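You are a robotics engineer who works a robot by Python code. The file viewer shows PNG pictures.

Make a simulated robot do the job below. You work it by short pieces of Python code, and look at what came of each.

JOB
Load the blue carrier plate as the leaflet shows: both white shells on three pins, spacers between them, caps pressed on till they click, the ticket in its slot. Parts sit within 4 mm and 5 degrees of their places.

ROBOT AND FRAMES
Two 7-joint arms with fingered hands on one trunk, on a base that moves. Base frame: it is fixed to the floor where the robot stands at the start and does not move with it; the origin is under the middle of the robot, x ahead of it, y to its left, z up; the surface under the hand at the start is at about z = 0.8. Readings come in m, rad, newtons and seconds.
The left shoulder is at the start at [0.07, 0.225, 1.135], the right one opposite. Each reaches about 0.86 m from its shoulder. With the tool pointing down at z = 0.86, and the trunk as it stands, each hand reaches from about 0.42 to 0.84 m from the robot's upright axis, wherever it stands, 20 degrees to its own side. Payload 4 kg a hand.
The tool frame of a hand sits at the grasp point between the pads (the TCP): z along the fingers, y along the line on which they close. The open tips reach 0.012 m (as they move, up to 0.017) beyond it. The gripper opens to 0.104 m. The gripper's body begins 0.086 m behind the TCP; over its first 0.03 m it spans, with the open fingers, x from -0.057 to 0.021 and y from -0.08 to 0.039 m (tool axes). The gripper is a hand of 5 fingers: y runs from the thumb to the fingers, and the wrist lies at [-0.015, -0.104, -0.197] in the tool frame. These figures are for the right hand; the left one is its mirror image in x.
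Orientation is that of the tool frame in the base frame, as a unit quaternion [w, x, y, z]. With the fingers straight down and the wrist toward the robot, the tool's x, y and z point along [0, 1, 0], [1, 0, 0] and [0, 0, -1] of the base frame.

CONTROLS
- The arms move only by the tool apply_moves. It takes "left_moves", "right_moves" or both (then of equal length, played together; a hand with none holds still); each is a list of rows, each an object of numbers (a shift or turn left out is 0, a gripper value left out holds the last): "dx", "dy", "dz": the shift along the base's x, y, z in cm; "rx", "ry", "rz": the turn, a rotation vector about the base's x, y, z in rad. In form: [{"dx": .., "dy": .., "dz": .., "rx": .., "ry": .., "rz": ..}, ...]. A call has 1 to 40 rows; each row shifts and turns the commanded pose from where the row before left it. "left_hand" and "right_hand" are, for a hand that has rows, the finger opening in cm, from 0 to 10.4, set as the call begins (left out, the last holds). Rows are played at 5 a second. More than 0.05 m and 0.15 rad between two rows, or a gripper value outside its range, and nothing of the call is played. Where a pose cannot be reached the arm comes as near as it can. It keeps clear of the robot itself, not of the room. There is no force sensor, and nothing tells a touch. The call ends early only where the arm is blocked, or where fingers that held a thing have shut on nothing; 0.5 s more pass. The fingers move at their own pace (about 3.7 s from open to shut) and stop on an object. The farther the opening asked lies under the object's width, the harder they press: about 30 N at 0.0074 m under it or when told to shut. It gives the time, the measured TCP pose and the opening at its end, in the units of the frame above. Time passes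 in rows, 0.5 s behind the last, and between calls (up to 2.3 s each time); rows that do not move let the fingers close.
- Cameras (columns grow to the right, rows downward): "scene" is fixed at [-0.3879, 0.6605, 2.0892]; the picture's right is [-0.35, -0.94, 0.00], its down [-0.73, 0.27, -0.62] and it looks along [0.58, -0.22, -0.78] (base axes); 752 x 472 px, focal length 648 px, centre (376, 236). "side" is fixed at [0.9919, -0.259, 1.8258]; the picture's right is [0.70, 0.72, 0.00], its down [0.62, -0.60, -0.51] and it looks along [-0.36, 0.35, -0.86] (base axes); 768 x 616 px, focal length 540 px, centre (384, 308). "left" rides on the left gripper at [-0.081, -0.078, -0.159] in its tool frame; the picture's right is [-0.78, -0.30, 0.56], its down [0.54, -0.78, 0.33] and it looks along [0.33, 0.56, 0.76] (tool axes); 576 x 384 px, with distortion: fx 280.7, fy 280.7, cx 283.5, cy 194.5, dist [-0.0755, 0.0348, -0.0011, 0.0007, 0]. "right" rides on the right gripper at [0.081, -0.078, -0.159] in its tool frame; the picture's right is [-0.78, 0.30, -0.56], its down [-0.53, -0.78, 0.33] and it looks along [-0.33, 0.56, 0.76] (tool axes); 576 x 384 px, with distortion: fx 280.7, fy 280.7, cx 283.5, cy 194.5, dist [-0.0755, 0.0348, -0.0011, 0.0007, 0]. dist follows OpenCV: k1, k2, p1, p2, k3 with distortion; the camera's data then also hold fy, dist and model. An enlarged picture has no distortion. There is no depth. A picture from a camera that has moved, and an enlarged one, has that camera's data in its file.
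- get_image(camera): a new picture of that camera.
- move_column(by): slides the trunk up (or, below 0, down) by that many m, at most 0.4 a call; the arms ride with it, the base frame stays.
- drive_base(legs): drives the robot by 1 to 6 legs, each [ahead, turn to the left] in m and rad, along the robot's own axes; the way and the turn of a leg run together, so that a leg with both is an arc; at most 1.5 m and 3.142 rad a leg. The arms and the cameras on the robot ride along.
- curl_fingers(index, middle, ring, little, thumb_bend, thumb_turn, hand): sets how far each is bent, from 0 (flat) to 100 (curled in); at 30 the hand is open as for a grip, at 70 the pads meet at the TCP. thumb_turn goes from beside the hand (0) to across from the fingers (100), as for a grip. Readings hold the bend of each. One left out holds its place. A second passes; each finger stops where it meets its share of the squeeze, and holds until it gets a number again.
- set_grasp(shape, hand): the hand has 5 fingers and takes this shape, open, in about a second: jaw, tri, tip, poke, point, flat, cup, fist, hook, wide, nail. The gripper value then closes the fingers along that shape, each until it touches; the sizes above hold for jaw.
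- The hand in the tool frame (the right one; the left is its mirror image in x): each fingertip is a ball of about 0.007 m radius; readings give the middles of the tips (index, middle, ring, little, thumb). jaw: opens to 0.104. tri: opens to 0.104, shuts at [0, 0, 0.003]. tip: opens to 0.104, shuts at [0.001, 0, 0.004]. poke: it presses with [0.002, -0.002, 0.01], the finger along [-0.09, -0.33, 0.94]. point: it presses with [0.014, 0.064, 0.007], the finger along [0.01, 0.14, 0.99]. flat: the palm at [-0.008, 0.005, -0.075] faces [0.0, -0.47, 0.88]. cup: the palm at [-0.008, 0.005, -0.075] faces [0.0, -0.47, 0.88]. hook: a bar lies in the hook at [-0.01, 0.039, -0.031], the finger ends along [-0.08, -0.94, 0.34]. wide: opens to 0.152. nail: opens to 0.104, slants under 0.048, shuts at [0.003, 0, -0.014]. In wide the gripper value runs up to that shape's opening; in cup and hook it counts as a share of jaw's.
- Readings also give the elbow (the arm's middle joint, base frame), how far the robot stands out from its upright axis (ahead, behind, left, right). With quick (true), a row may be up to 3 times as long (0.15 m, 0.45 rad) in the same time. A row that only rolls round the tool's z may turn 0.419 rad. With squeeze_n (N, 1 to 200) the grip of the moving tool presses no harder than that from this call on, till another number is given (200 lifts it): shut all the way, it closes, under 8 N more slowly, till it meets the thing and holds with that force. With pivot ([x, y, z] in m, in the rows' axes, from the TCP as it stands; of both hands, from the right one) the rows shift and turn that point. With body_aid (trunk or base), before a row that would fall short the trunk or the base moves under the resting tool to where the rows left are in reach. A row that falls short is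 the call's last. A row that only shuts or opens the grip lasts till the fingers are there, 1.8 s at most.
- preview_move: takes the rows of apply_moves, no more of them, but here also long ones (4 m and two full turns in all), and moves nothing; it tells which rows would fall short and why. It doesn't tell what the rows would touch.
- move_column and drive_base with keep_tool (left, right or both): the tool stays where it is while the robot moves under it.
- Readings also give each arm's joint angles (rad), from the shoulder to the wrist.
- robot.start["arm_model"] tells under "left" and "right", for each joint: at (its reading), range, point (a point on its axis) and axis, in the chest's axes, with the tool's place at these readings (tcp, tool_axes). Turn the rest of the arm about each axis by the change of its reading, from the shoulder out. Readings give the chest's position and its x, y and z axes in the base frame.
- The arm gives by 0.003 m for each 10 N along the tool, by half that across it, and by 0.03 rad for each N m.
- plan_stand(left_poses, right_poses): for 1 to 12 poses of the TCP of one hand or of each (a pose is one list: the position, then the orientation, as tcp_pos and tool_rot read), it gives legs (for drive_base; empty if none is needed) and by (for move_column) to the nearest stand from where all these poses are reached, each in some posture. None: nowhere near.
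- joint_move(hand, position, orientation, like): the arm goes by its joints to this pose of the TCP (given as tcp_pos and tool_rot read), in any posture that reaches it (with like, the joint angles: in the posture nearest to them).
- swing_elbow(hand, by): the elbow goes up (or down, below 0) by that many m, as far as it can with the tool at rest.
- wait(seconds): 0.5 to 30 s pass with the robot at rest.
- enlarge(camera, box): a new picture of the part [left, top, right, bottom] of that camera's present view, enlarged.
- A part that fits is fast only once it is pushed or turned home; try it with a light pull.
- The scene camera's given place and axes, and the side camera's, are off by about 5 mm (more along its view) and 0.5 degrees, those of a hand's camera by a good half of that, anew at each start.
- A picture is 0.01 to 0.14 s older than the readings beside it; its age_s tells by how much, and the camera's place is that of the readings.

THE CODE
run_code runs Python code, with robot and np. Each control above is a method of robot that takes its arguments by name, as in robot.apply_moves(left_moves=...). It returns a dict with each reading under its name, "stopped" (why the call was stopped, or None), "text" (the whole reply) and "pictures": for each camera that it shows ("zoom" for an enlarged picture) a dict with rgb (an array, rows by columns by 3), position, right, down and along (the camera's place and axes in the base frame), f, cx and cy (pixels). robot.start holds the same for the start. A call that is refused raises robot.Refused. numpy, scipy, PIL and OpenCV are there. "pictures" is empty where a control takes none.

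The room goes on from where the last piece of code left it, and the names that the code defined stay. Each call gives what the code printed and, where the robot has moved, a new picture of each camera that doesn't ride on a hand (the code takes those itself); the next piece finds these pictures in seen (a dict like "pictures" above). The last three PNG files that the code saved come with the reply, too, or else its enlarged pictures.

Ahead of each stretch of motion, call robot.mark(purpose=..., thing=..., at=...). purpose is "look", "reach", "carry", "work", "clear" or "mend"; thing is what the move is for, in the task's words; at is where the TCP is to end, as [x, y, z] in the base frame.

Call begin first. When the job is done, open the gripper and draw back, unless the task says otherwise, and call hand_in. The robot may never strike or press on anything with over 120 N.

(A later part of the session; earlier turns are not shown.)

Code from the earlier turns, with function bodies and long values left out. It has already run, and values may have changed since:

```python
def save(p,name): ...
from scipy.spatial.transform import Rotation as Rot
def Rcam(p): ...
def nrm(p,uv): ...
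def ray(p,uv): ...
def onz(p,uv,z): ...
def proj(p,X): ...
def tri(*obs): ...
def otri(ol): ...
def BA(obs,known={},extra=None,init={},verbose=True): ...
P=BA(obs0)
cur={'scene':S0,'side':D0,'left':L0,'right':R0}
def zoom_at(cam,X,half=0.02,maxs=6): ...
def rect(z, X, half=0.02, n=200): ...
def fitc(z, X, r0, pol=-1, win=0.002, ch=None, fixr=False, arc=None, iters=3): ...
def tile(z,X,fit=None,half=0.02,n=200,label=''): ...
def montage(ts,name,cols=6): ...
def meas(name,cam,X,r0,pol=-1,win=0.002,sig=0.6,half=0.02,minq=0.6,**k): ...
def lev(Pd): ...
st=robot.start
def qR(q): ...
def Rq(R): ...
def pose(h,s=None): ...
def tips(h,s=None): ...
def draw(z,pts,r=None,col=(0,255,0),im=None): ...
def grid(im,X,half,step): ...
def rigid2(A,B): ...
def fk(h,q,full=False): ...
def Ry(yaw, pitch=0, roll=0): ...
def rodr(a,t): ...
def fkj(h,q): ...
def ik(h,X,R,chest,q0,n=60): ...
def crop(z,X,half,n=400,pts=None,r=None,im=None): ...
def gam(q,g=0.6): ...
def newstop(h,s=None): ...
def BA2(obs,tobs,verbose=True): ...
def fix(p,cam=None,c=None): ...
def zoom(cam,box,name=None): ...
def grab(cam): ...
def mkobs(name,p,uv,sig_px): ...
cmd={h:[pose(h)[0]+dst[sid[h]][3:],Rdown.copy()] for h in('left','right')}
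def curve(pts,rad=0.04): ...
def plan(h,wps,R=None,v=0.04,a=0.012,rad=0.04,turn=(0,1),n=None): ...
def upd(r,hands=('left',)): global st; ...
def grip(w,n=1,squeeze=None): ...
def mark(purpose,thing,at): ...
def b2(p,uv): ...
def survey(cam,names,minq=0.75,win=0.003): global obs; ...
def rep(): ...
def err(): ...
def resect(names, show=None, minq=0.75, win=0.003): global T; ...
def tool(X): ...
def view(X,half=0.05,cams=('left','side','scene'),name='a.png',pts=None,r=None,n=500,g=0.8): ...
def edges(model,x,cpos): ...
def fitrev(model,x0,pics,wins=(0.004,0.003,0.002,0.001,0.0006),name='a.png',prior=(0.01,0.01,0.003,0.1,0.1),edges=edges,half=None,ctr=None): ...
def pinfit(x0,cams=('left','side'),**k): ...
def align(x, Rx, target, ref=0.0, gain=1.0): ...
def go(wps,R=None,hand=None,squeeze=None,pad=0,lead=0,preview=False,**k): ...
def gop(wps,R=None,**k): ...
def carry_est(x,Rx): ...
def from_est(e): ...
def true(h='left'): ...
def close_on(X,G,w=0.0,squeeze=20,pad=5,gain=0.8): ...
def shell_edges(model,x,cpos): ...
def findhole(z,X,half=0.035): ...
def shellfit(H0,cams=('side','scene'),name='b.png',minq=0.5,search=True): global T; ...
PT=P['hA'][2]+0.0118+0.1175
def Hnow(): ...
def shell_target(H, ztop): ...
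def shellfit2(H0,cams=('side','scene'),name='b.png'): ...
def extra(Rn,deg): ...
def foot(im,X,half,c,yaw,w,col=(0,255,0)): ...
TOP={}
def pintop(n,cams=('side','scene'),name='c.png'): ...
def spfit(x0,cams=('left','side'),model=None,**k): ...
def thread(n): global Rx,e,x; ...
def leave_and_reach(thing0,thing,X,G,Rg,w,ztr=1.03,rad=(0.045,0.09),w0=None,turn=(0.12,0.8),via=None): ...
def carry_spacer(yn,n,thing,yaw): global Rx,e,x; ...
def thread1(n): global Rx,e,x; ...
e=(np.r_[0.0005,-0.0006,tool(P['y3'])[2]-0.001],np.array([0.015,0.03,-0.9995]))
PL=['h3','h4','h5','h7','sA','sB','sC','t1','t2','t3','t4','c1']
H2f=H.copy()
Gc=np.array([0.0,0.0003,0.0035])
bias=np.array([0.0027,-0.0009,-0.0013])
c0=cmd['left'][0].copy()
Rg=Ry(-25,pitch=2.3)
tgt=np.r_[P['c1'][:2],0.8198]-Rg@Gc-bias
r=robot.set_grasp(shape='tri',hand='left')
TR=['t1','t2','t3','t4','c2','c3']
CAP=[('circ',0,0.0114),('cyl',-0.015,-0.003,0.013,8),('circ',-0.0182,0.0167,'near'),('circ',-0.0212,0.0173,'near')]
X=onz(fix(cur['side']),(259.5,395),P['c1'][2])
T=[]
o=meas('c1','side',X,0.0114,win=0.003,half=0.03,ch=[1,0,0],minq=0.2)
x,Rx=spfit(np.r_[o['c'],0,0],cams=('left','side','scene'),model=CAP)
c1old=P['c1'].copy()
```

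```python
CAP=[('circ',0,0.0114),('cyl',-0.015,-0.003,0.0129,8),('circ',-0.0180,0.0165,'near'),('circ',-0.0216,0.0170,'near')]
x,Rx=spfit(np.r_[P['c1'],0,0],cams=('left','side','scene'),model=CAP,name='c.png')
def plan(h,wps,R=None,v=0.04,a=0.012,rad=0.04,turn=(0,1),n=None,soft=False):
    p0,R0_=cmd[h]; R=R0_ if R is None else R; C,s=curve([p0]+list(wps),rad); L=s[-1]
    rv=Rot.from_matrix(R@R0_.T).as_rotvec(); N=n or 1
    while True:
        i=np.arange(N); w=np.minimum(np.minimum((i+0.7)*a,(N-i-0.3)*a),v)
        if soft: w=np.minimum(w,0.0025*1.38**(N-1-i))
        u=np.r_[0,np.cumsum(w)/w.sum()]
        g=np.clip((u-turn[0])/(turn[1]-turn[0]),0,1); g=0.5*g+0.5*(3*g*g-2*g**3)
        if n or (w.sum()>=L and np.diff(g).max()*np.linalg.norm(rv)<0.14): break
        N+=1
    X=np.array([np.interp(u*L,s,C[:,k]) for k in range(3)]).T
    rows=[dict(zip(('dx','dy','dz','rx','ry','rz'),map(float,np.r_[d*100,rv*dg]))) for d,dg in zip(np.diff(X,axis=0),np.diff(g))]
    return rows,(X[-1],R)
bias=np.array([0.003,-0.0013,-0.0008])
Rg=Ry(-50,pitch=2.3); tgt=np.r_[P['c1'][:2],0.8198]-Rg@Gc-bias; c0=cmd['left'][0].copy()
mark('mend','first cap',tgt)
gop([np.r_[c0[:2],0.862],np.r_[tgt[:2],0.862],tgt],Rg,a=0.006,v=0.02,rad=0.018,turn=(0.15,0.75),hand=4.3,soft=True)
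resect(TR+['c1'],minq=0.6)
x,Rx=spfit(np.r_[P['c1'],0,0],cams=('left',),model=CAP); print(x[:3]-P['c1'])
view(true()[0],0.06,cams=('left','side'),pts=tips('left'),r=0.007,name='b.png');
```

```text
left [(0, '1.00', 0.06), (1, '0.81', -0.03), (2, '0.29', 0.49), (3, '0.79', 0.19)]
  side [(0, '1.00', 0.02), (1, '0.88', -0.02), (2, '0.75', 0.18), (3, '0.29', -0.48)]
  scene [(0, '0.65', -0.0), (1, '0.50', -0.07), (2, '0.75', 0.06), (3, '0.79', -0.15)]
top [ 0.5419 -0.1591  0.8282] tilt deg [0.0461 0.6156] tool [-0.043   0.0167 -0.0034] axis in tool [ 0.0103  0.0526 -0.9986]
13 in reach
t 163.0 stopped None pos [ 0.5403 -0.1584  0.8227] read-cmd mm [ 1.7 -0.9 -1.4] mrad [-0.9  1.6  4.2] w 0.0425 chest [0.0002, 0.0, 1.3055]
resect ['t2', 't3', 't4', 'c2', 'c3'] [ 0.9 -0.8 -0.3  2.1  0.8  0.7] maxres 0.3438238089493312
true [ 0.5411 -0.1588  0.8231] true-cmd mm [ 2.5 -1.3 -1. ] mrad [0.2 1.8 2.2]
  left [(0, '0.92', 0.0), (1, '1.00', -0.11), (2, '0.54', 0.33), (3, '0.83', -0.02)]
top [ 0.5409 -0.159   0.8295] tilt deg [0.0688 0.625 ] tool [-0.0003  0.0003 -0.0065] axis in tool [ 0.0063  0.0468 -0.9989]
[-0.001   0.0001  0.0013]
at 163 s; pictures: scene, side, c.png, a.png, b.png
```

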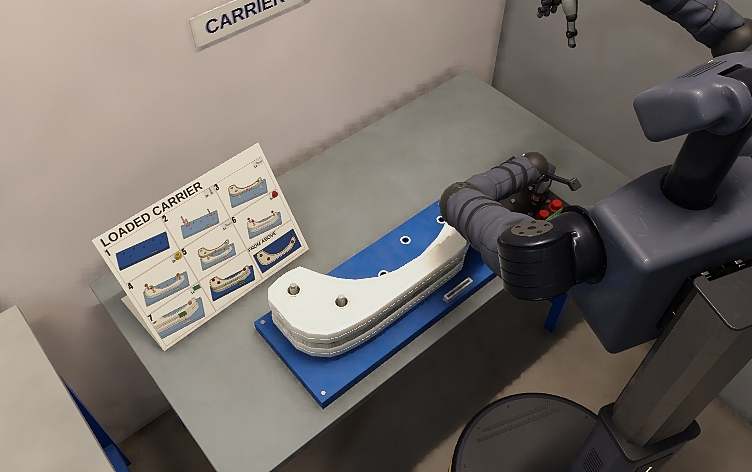

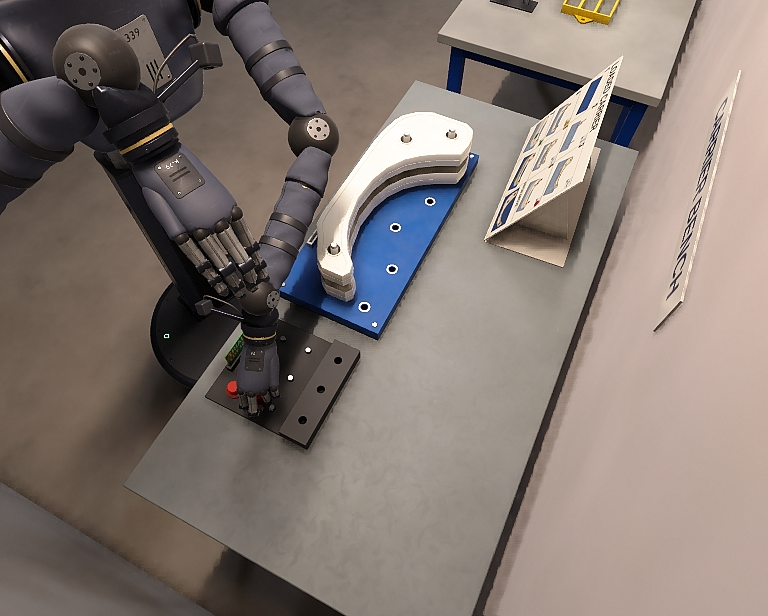

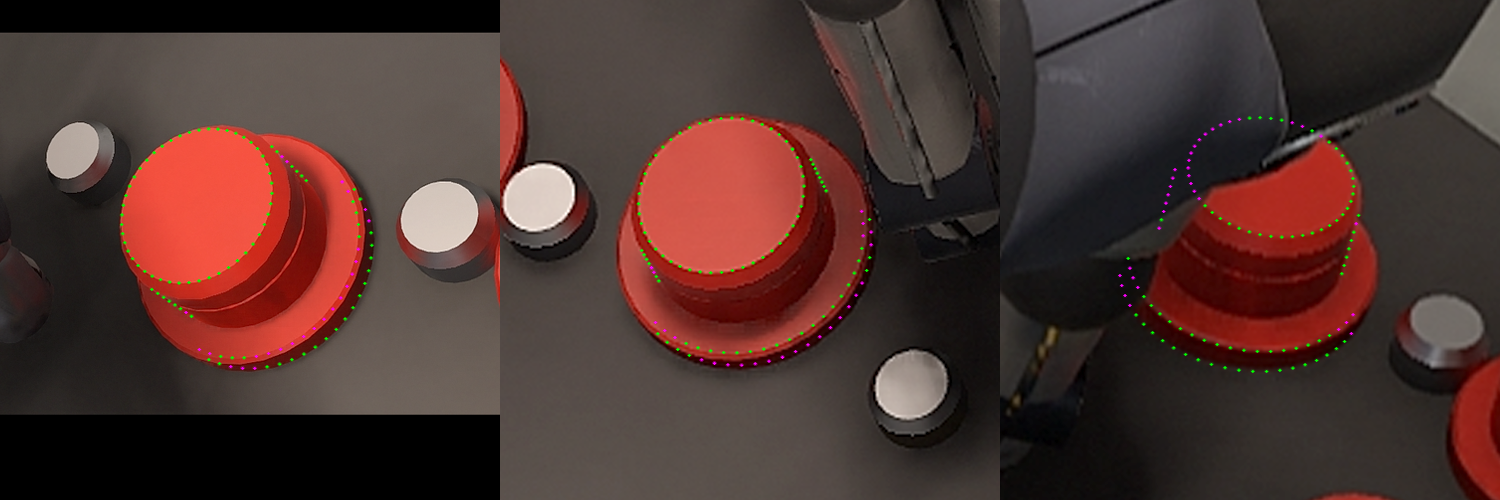

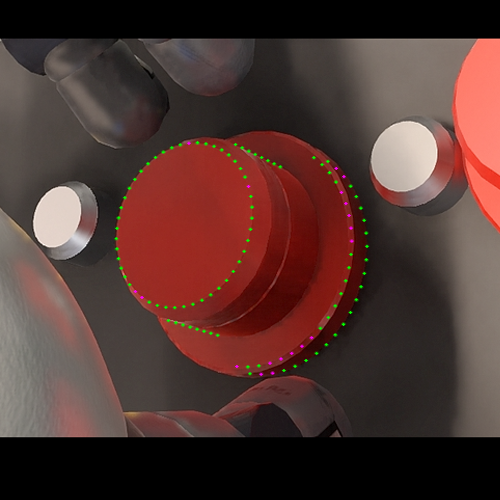

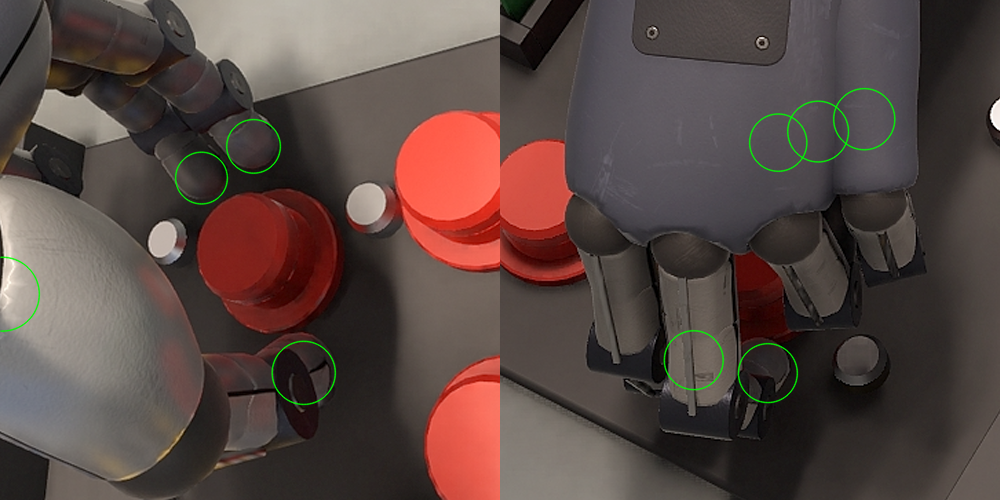

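```python
CAP=[('circ',0,0.01145),('cyl',-0.015,-0.003,0.0129,8),('circ',-0.0183,0.0168,'near'),('circ',-0.0217,0.0172,'near')]
x,Rx=spfit(np.r_[P['c1'],0,0],cams=('left',),model=CAP,prior=(.01,.01,.0001,.1,.1)); print(x[:3]-P['c1'])
mark('reach','first cap',cmd['left'][0])
def grip_cap(cn):
    global x,Rx,e
    close_on(np.r_[P[cn][:2],0.8198],Gc,w=1.2,squeeze=20,pad=5,gain=0.5)
    resect(TR); x,Rx=spfit(np.r_[P[cn],0,0],cams=('left',),model=CAP,prior=(.01,.01,.0003,.1,.1),name='c.png'); e=carry_est(x,Rx)
    assert 0.0125<st['left_gripper_width']<0.024 and np.degrees(np.linalg.norm(x[3:]))<5
def carry_cap(n,thing,yaw,z1=0.99,rad=(0.09,0.03)):
    global x,Rx,e
    R0_=Ry(yaw); a=R0_@e[1]; Rn=Rot.from_rotvec(np.cross(a,[0,0,1])).as_matrix()@R0_
    tgt=TOP[n]+[0,0,0.029]-Rn@e[0]-np.array([0.0026,-0.0014,-0.0013]); c0=cmd['left'][0].copy()
    mark('carry',thing,tgt-[0,0,0.025])
    gop([np.r_[c0[:2],z1],np.r_[tgt[:2],1.025],tgt],Rn,a=0.007,rad=list(rad),turn=(0.12,0.85),soft=True)
    resect(PL)
    x,Rx=spfit(from_est(e),model=CAP); print('bottom-pin',(x[:3]-Rx[:,2]*0.022-TOP[n])*1000,st['left_fingertips'])
PL=['h3','h4','h5','h7','t1','t2','t3','t4']
grip_cap('c1')
carry_cap('A','first cap',-10,z1=1.0)
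```

```text
left [(0, '0.94', -0.0), (1, '1.00', -0.04), (2, '0.75', 0.13), (3, '0.88', -0.04)]
top [ 0.5417 -0.1591  0.8286] tilt deg [-0.2058  0.4117] tool [ 0.0002  0.0009 -0.0054] axis in tool [ 0.0065  0.0407 -0.9992]
[-0.0002  0.      0.0003]
t 165.2 stopped None pos [ 0.5405 -0.1586  0.8231] read-cmd mm [ 1.7 -1.1 -1. ] mrad [-0.9  1.6  4.2] w 0.0211 chest [0.0002, -0.0001, 1.3055]
[63.0, 63.0, 100.0, 100.0, 62.0, 100.0] [[-0.0089, 0.016, 0.0039], [0.0087, 0.017, 0.0038], [0.0238, -0.0049, -0.0644], [0.0372, -0.006, -0.0695], [0.0, -0.0174, 0.002]]
resect ['t2', 't3', 't4', 'c2', 'c3'] [ 1.  -0.7 -0.3  2.2  0.7  0.6] maxres 0.3286068459621566
true [ 0.5413 -0.159   0.8234] true-cmd mm [ 2.4 -1.5 -0.7] mrad [-0.1  1.2  2.2]
  left [(0, '0.92', -0.01), (1, '0.75', -0.02), (2, '0.62', 0.08), (3, '0.71', -0.02)]
top [ 0.5419 -0.1595  0.83  ] tilt deg [0.2696 0.53  ] tool [ 0.0001  0.001  -0.0066] axis in tool [ 0.0031  0.049  -0.9988]
32 in reach
t 172.1 stopped None pos [0.3954 0.5477 0.9841] read-cmd mm [ 1.1 -1.1 -3.6] mrad [4.1 0.7 0.5] w 0.0198 chest [-0.0008, 0.0001, 1.3043]
resect ['h4', 'h5'] [-0.6 -0.8  0.   0.8 -0.2  0.3] maxres 0.3071588402833725
true [0.397  0.5467 0.9848] true-cmd mm [ 2.7 -2.2 -2.9] mrad [ 2.  -0.9 -1. ]
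  left [(0, '0.94', -0.02), (1, '0.75', 0.0), (2, '0.54', 0.14), (3, '0.83', -0.02)]
  side [(0, '0.62', -0.05), (1, '0.75', 0.03), (2, '0.58', -0.26), (3, '0.58', -0.28)]
top [0.3971 0.5466 0.9917] tilt deg [-0.6854 -0.0355] tool [ 0.      0.0004 -0.0069] axis in tool [ 0.0169  0.0468 -0.9988]
bottom-pin [-0.4624 -1.0559  5.6971] [[-0.0098, 0.0156, 0.0036], [0.0093, 0.0168, 0.0045], [0.0244, -0.0034, -0.0651], [0.0374, -0.0059, -0.0716], [0.0, -0.0174, 0.002]]
at 172 s; pictures: scene, side, c.png, a.png
```

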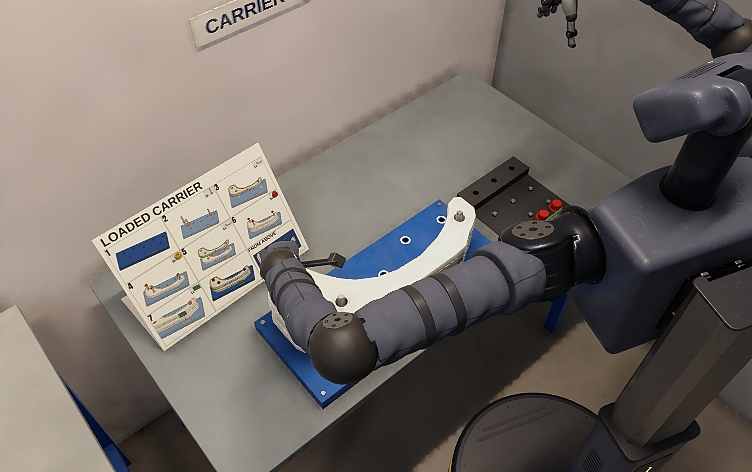

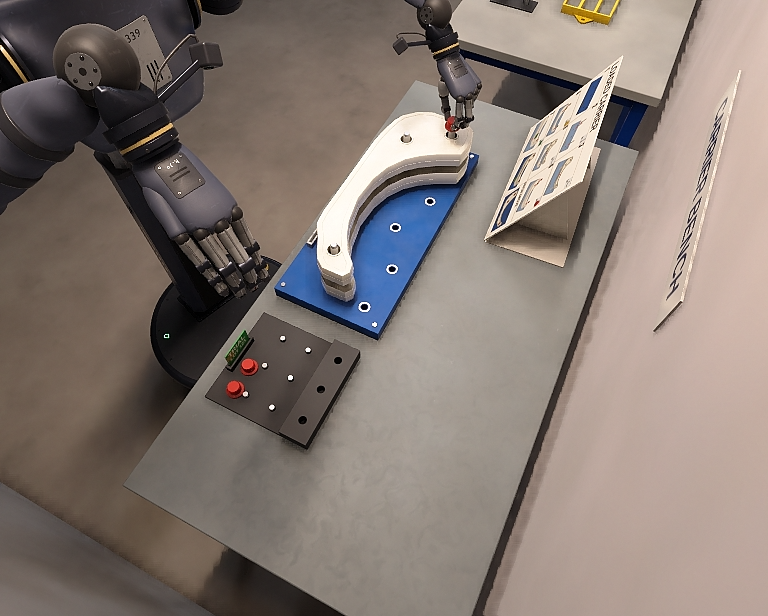

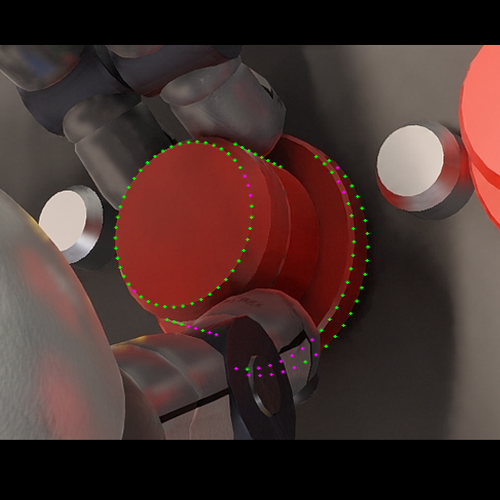

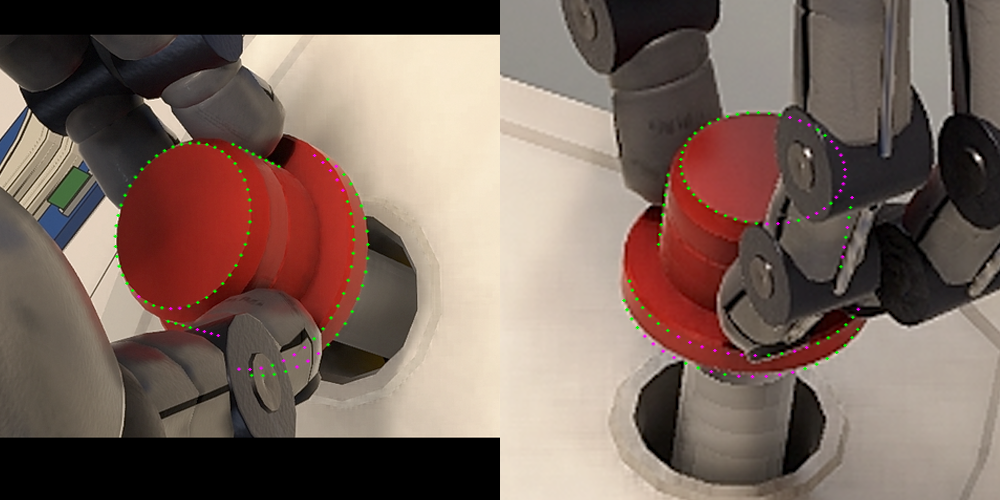

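```python
def capstate(n,name='a.png'):
    global x,Rx,e
    resect(PL); x,Rx=spfit(from_est(e),model=CAP,name=name,wins=(0.003,0.002,0.001,0.0006)); e=carry_est(x,Rx)
    print('CAP gap over shell mm',round((x[2]-0.022-0.9462)*1000,2),'off',np.round((x[:2]-TOP[n][:2])*1000,2),'give mm',round((true()[0][2]-cmd['left'][0][2])*1000,1))
    return x[2]-0.022-0.9462
def cap_down(n,thing,over=0.0):
    global e
    e=carry_est(x,Rx); h=x[2]-0.022-PT
    p1_,Rn=align(x,Rx,TOP[n]+[0,0,min(h-0.001,0.003)],-0.022,gain=0.6); pn=p1_.copy(); pn[2]=cmd['left'][0][2]-(x[2]-0.9682)-over
    mark('work',thing,pn)
    gop([p1_,pn],Rn,v=0.005,a=0.0025,rad=0.001,turn=(0,0.15))
cap_down('A','first cap',0.002); capstate('A')
```

```text
7 in reach
t 173.9 stopped None pos [0.397  0.5475 0.9632] read-cmd mm [ 2.2 -2.3  1. ] mrad [-2.3 -6.9  0.5] w 0.0208 chest [-0.0006, -0.0005, 1.304]
resect ['h4'] [ 0.2 -0.4  0.7  0.4  0.2  0. ] maxres 0.06646598604720388
true [0.3976 0.5478 0.9641] true-cmd mm [ 2.8 -2.   2. ] mrad [-3.7 -4.5  1.9]
  left [(0, '0.96', 0.0), (1, '0.81', 0.0), (2, '0.54', 0.12), (3, '0.71', 0.03)]
  side [(0, '0.75', -0.02), (1, '0.56', -0.04), (2, '0.79', -0.1), (3, '0.79', -0.2)]
top [0.3978 0.548  0.9709] tilt deg [-0.573  0.1  ] tool [ 0.0003  0.0005 -0.0068] axis in tool [ 0.0173  0.0524 -0.9985]
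CAP gap over shell mm 2.75 off [0.22 0.58] give mm 2.0
at 174 s; pictures: scene, side, a.png
```

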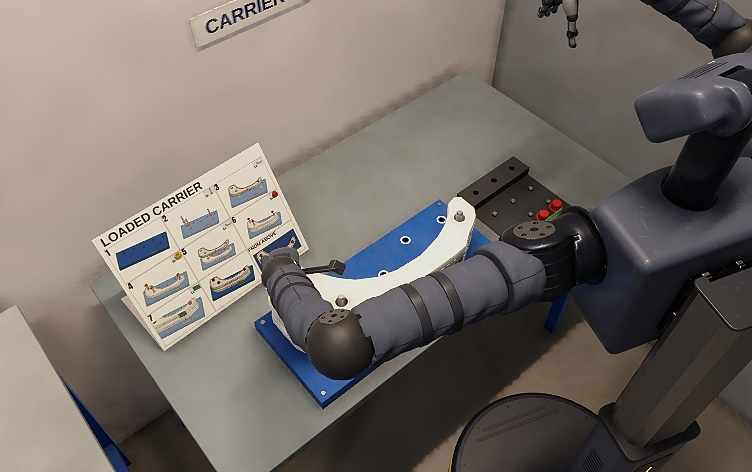

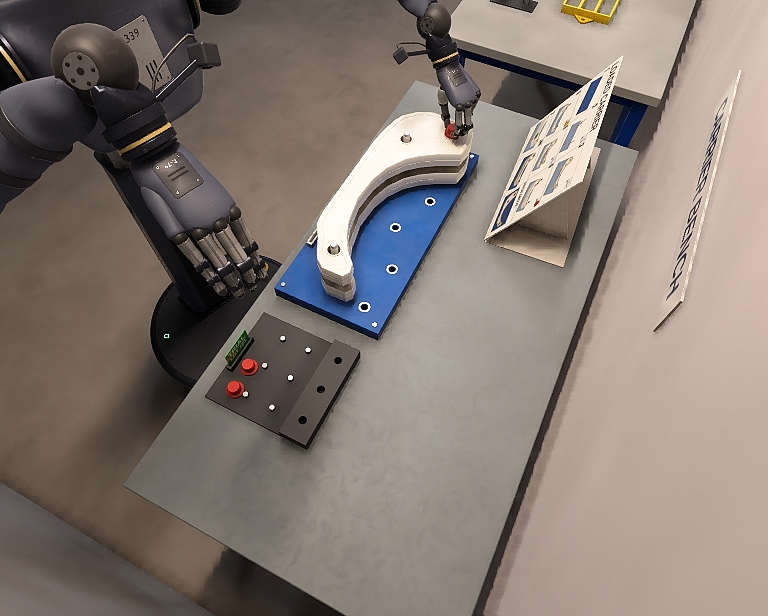

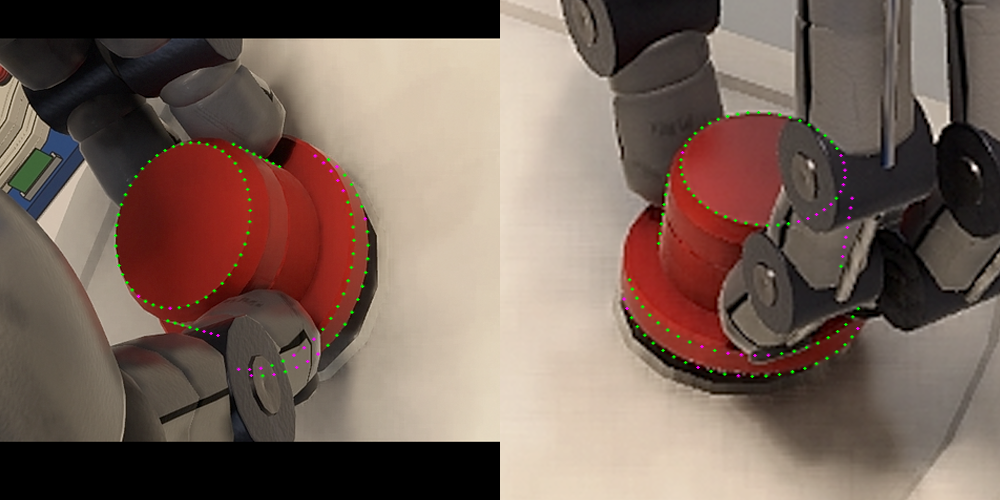

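```python
go([cmd['left'][0]+[0,0,-0.006]],n=3); capstate('A')
```

```text
t 174.7 stopped None pos [0.397  0.5473 0.9631] read-cmd mm [ 2.2 -2.5  6.9] mrad [-1.  -8.5  1.8] w 0.0207 chest [-0.0031, -0.003, 1.3029]
resect ['h4'] [-1.  -0.6  0.8  0.5 -0.3  0.4] maxres 0.12728815652132686
true [0.3977 0.5478 0.9649] true-cmd mm [ 3.  -2.   8.7] mrad [ 1.8 -7.7  2.5]
  left [(0, '0.96', 0.03), (1, '0.81', -0.03), (2, '0.58', 0.02), (3, '0.79', 0.01)]
  side [(0, '0.46', 0.02), (1, '0.50', 0.25), (2, '0.83', 0.03), (3, '1.00', 0.02)]
top [0.3984 0.5483 0.9713] tilt deg [-1.0519  0.421 ] tool [ 0.0007  0.0009 -0.0064] axis in tool [ 0.0325  0.0587 -0.9977]
CAP gap over shell mm 3.14 off [0.85 0.89] give mm 8.7
at 175 s; pictures: scene, side, a.png
```

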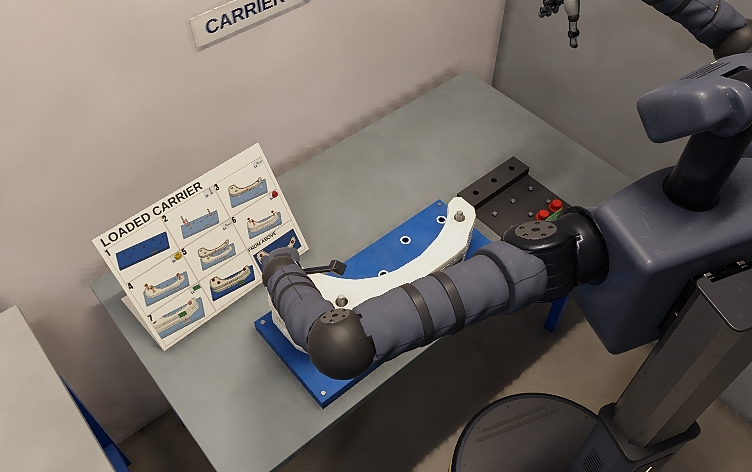

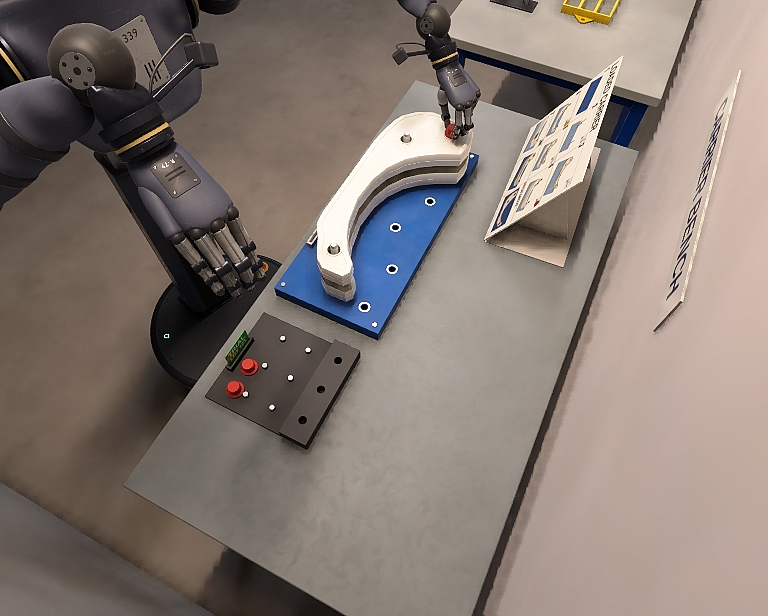

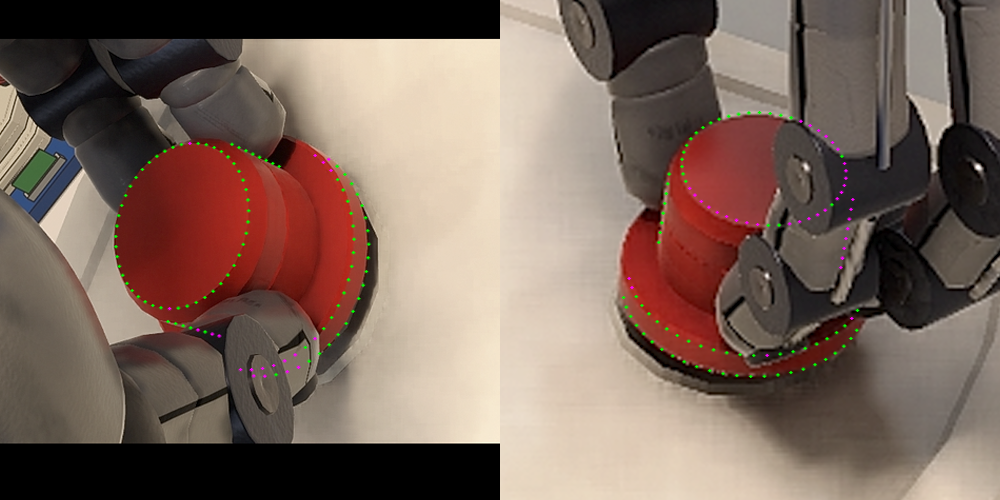

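```python
Zpre=zoom_at('side',np.r_[TOP['A'][:2],0.93],0.05)
go([cmd['left'][0]+[0,0,0.014]],n=5); capstate('A')
Zpost=zoom_at('side',np.r_[TOP['A'][:2],0.93],0.05)
montage([Zpre['rgb'],Zpost['rgb']],'b.png',2)
```

```text
t 176.2 stopped None pos [0.3969 0.5494 0.9671] read-cmd mm [ 2.1 -0.4 -3.1] mrad [-1.3  4.4  0.5] w 0.0197 chest [-0.0003, -0.0004, 1.3049]
resect ['h4'] [-0.1 -1.2  2.2  1.4  0.4  0.3] maxres 0.17038086455090085
true [0.3974 0.5486 0.967 ] true-cmd mm [ 2.6 -1.1 -3.2] mrad [-0.6  2.6  1.9]
  left [(0, '0.92', 0.02), (1, '0.69', -0.03), (2, '0.58', 0.13), (3, '0.79', -0.01)]
  side [(0, '0.62', -0.01), (1, '0.62', -0.27), (2, '0.42', -0.35), (3, '0.46', -0.02)]
top [0.398  0.5492 0.9732] tilt deg [-1.3055  0.1491] tool [ 0.0007  0.0008 -0.0062] axis in tool [ 0.0319  0.0435 -0.9985]
CAP gap over shell mm 5.01 off [0.45 1.79] give mm -3.2
at 176 s; pictures: scene, side, a.png, b.png
```

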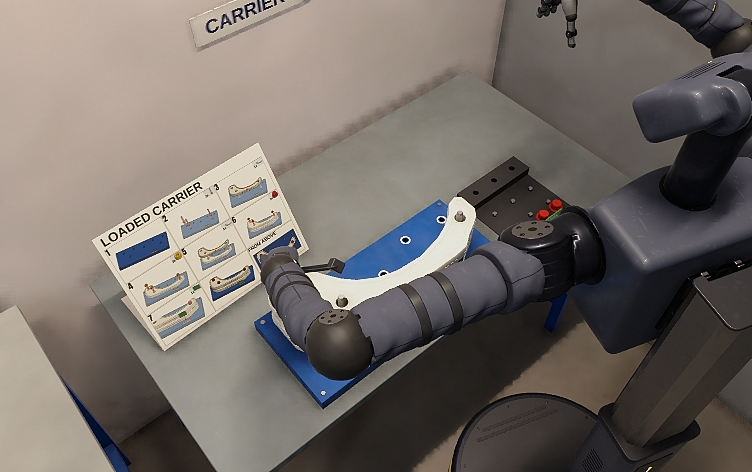

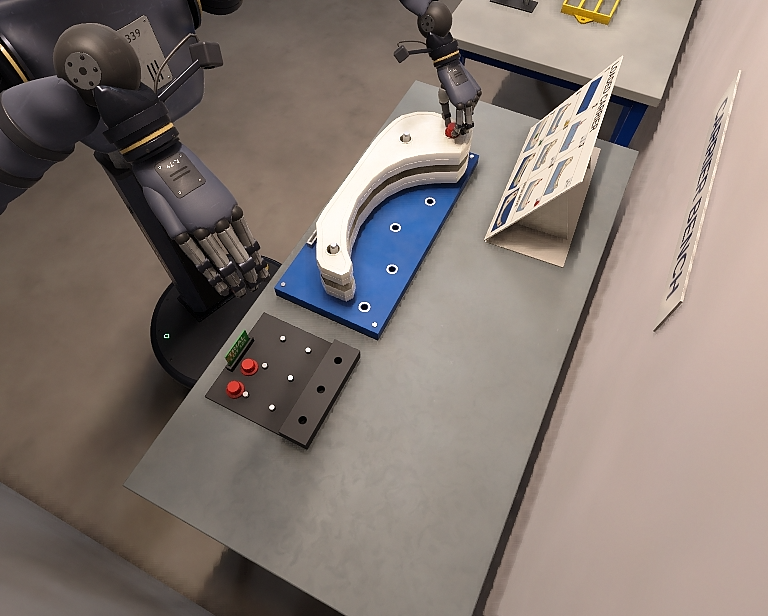

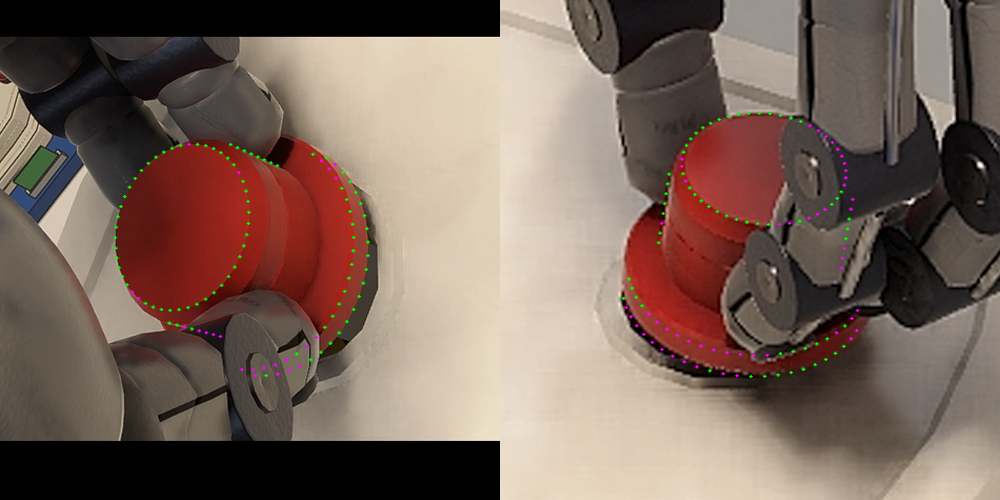

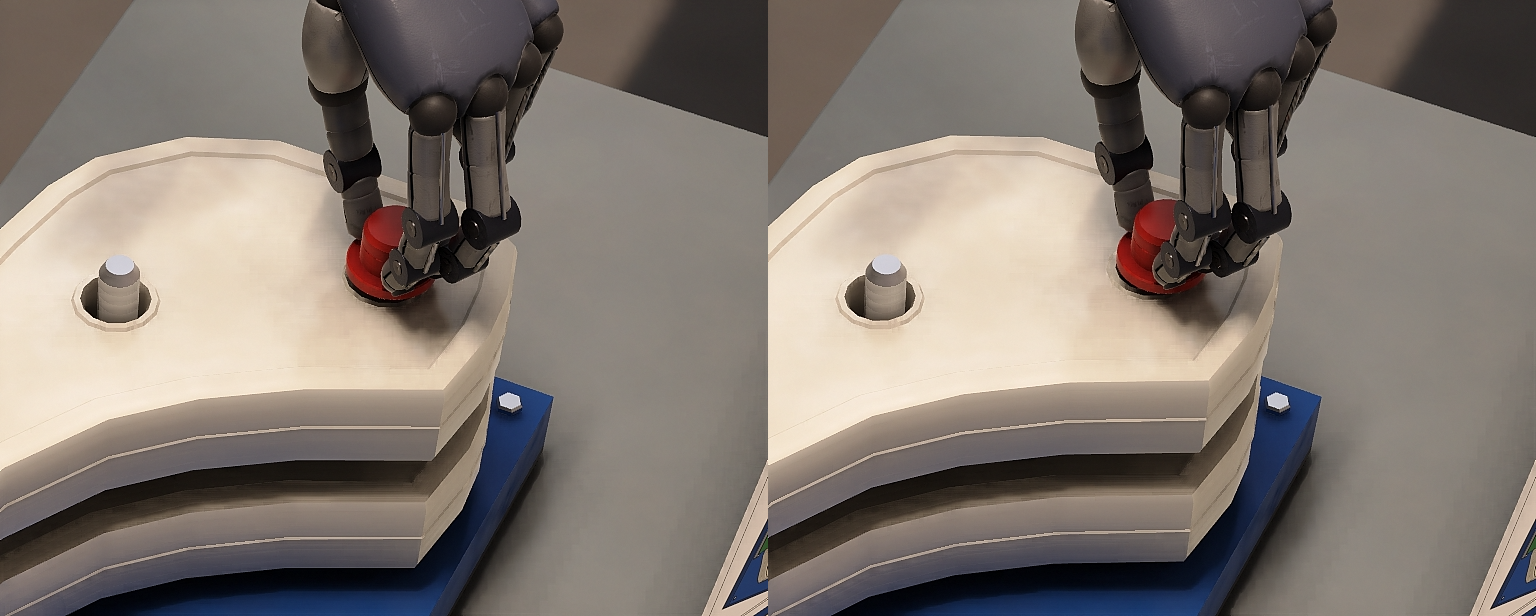

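```python
go([cmd['left'][0]+[0,-0.0006,-0.006]],n=3); capstate('A')
mark('clear','first cap',cmd['left'][0]+[0,0,0.04])
go([cmd['left'][0]+[0,0,0.002]],hand=4.0,n=1,pad=3)
H=shellfit2(H2f)
resect(PL); x,Rx=spfit(np.r_[TOP['A']+[0,0,0.007],0,0],model=CAP); print(x[:3]-TOP['A'])
```

```text
t 177.2 stopped None pos [0.3977 0.5495 0.9656] read-cmd mm [2.9 0.3 1.4] mrad [-0.6 -2.8  1.8] w 0.0196 chest [-0.001, 0.0002, 1.3041]
resect ['h4'] [-1.7 -1.2  1.7  1.2 -0.4  0.7] maxres 0.21849867419793112
true [0.3971 0.5477 0.9647] true-cmd mm [ 2.3 -1.4  0.5] mrad [ 0.4 -0.2  3.9]
  left [(0, '0.96', 0.04), (1, '0.75', -0.02), (2, '0.50', 0.2), (3, '0.71', 0.05)]
  side [(0, '0.75', -0.01), (1, '0.62', -0.01), (2, '0.75', -0.1), (3, '0.92', -0.15)]
top [0.3978 0.5482 0.9708] tilt deg [-0.6722 -0.0407] tool [ 0.0006  0.001  -0.006 ] axis in tool [ 0.0219  0.0448 -0.9988]
CAP gap over shell mm 2.57 off [0.25 0.75] give mm 0.5
t 178.5 stopped None pos [0.3978 0.5497 0.9654] read-cmd mm [ 3.   0.5 -0.8] mrad [-0.3 -0.   1.8] w 0.0413 chest [-0.0006, 0.0007, 1.3049]
inl [('Asi', 6), ('Asc', 2), ('Bsi', 34), ('Bsc', 29), ('Csi', 33), ('Csc', 32)] rot [  0.2044  -0.3735 -10.0976]
top off mm [[-0.3, 0.4], [-0.5, 0.5], [-1.2, 0.6]] bottom off [[0.0, 0.5], [-0.2, 0.7], [-1.0, 0.7]] top z [0.9469 0.9462 0.946 ] bottom over pin top [-57.  -57.7 -57.9]
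resect ['h4'] [-1.7 -1.2  1.6  1.1 -0.4  0.7] maxres 0.21756763326094553
true [0.3972 0.5479 0.9645] true-cmd mm [ 2.4 -1.3 -1.7] mrad [-0.3  1.7  2.9]
  left [(0, '0.96', 0.06), (1, '1.00', 0.09), (2, '0.67', 0.18), (3, '0.83', 0.06)]
  side [(0, '0.85', 0.01), (1, '0.69', -0.08), (2, '0.62', -0.27), (3, '0.62', -0.17)]
top [0.3974 0.5481 0.9706] tilt deg [-0.3841  0.3084] tool [ 0.0002  0.0005 -0.0061] axis in tool [ 0.0171  0.0499 -0.9986]
[-0.0002  0.0006  0.0066]
at 178 s; pictures: scene, side, t.png, b.png, a.png
```

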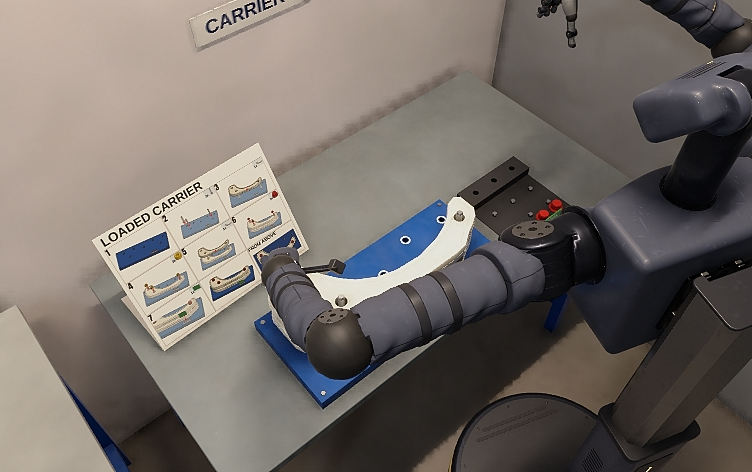

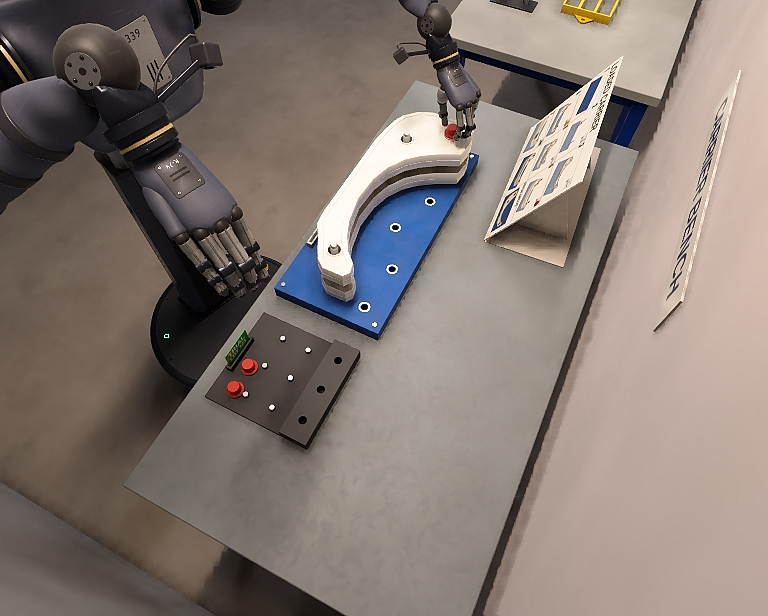

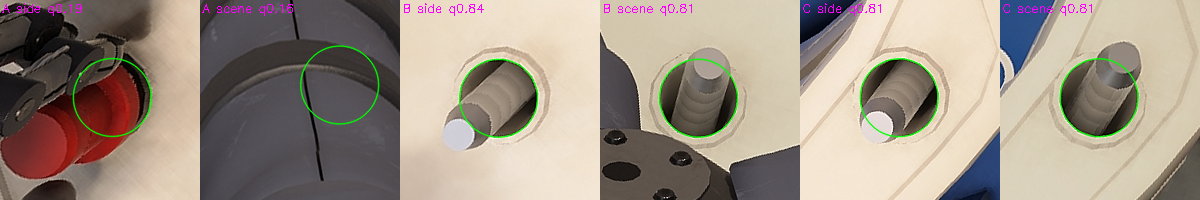

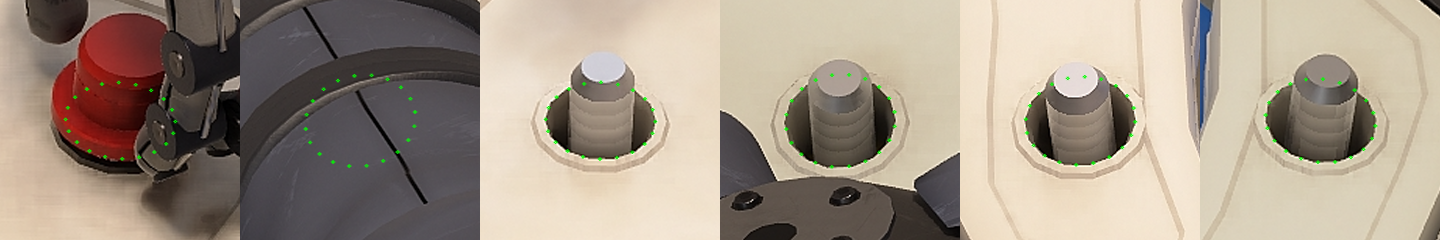

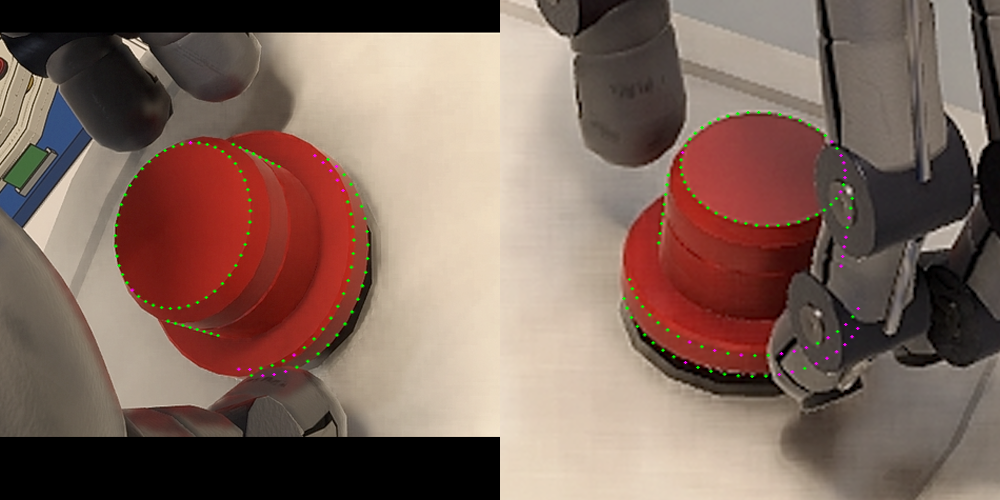

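```python
def reach_cap(cn,thing,yaw,w,z0=1.025):
    global x,Rx
    T.clear(); o=meas(cn,'side',P[cn],0.0114,win=0.003,half=0.03,ch=[1,0,0],minq=0.2); print('still there',o and (o['c']-P[cn])*1000)
    Rg=Ry(yaw,pitch=2.3); tgt=np.r_[P[cn][:2],0.8198]-Rg@Gc-bias; c0=cmd['left'][0].copy()
    mark('reach',thing,tgt)
    gop([np.r_[c0[:2],z0],np.r_[tgt[:2],1.0],tgt],Rg,a=0.007,rad=[0.035,0.11],turn=(0.08,0.78),hand=w,soft=True)
    resect(['t1','t2','t3','t4'],minq=0.6)
    x,Rx=spfit(np.r_[P[cn],0,0],cams=('left',),model=CAP,prior=(.01,.01,.0001,.1,.1)); print(x[:3]-P[cn])
    view(true()[0],0.06,cams=('left','side'),pts=tips('left'),r=0.007,name='b.png')
reach_cap('c3','second cap',-47,4.1)
```

```text
still there [-0.0187  0.0051  0.    ]
32 in reach
t 185.2 stopped None pos [ 0.4943 -0.1839  0.8224] read-cmd mm [ 2.6 -0.3 -1.7] mrad [5.4 0.8 3.2] w 0.0422 chest [-0.0001, -0.0012, 1.3048]
resect ['t2', 't3', 't4'] [ 0.3  0.  -0.1  0.6  0.6  0.7] maxres 0.14117071917375823
true [ 0.4949 -0.1838  0.8228] true-cmd mm [ 3.2 -0.3 -1.3] mrad [4.5 0.1 4.4]
  left [(0, '0.90', 0.0), (1, '0.94', -0.01), (2, '0.88', 0.05), (3, '0.96', -0.01)]
top [ 0.4946 -0.1851  0.8287] tilt deg [-0.1025  0.352 ] tool [-0.0011  0.001  -0.0059] axis in tool [ 0.0087  0.0397 -0.9992]
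[-0.0004  0.      0.0004]
at 185 s; pictures: scene, side, a.png, b.png
```

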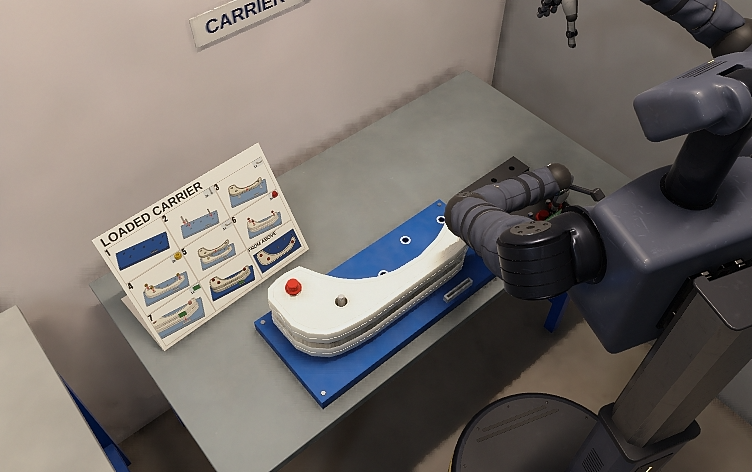

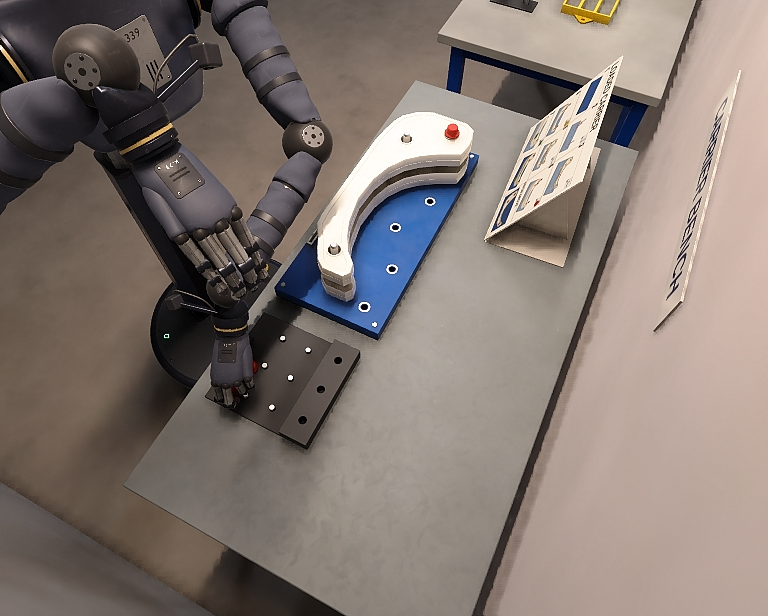

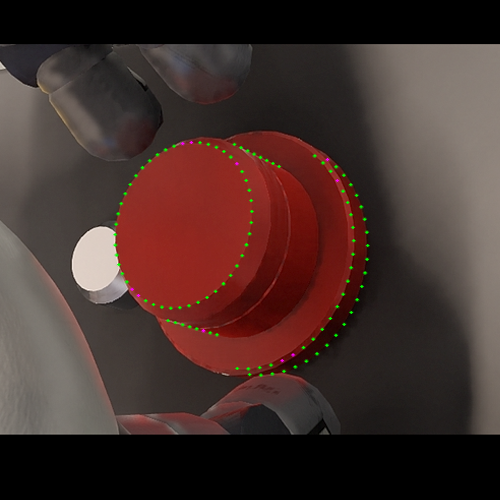

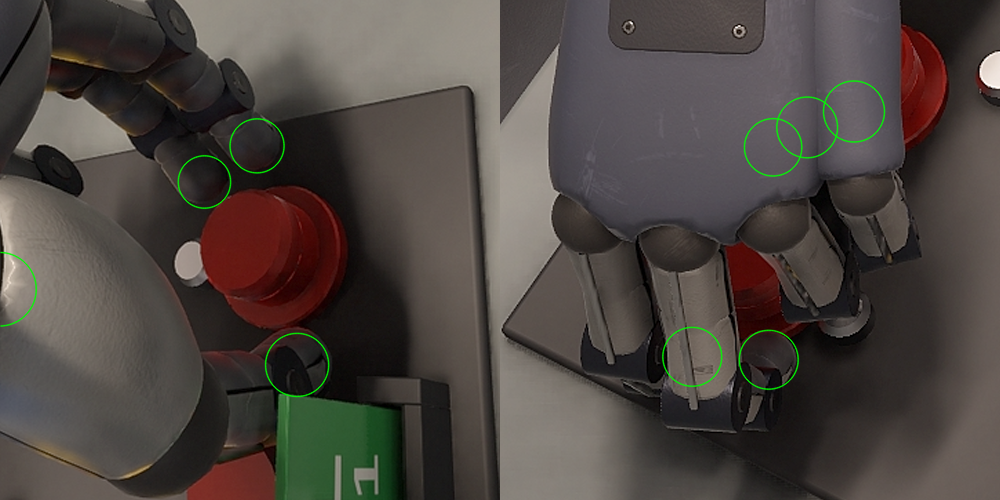

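```python
pintop('B',name='t.png')
grip_cap('c3')
carry_cap('B','second cap',-15,z1=1.01)
```

```text
side [(0, '1.00', -0.0), (1, '1.00', 0.07)]
  scene [(0, '0.83', -0.01), (1, '1.00', 0.07)]
pin B top-hole mm [ 0.249  -0.1217  0.0803]
t 187.2 stopped None pos [ 0.4943 -0.1841  0.8228] read-cmd mm [ 2.7 -0.  -1.3] mrad [3.5 0.1 5.7] w 0.0196 chest [-0.0001, -0.0012, 1.3048]
[63.0, 63.0, 100.0, 100.0, 62.0, 100.0] [[-0.0088, 0.0163, 0.0044], [0.0092, 0.017, 0.0039], [0.0249, -0.0061, -0.0648], [0.0372, -0.0058, -0.0703], [-0.0005, -0.0162, 0.0014]]
resect ['t2', 't3', 't4'] [0.3 0.  0.  0.6 0.5 0.6] maxres 0.13221549718930858
true [ 0.495  -0.1839  0.8231] true-cmd mm [ 3.4  0.1 -1. ] mrad [ 4.2 -0.7  4.2]
  left [(0, '0.92', -0.0), (1, '0.75', -0.08), (2, '0.75', 0.06), (3, '0.75', -0.01)]
top [ 0.4954 -0.1856  0.8287] tilt deg [0.6135 1.753 ] tool [-0.0008  0.0017 -0.0056] axis in tool [ 0.0183  0.0663 -0.9976]
30 in reach
t 193.5 stopped None pos [0.3312 0.4643 0.9886] read-cmd mm [ 1.1 -0.1 -0. ] mrad [ 1.7 -0.1  4.9] w 0.019 chest [-0.0005, -0.0009, 1.3045]
resect ['h5'] [-0.2 -1.   1.3  0.5  0.3  0.3] maxres 0.17000127507049712
true [0.3312 0.4636 0.9877] true-cmd mm [ 1.  -0.8 -1. ] mrad [-0.1 -2.9  7.9]
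  left [(0, '1.00', -0.0), (1, '0.69', 0.03), (2, '0.50', 0.13), (3, '0.83', 0.02)]
  side [(0, '0.60', -0.1), (1, '0.50', -0.14), (2, '0.42', -0.33), (3, '0.38', -0.38)]
top [0.3324 0.4634 0.9929] tilt deg [-0.1682  0.6646] tool [ 0.0003  0.0016 -0.0051] axis in tool [ 0.0247  0.0795 -0.9965]
bottom-pin [-1.616   1.6241  6.908 ] [[-0.008, 0.0159, 0.0046], [0.009, 0.0168, 0.0043], [0.0255, -0.0053, -0.066], [0.0361, -0.0064, -0.0711], [0.0012, -0.0159, 0.0019]]
at 194 s; pictures: scene, side, t.png, c.png, a.png
```

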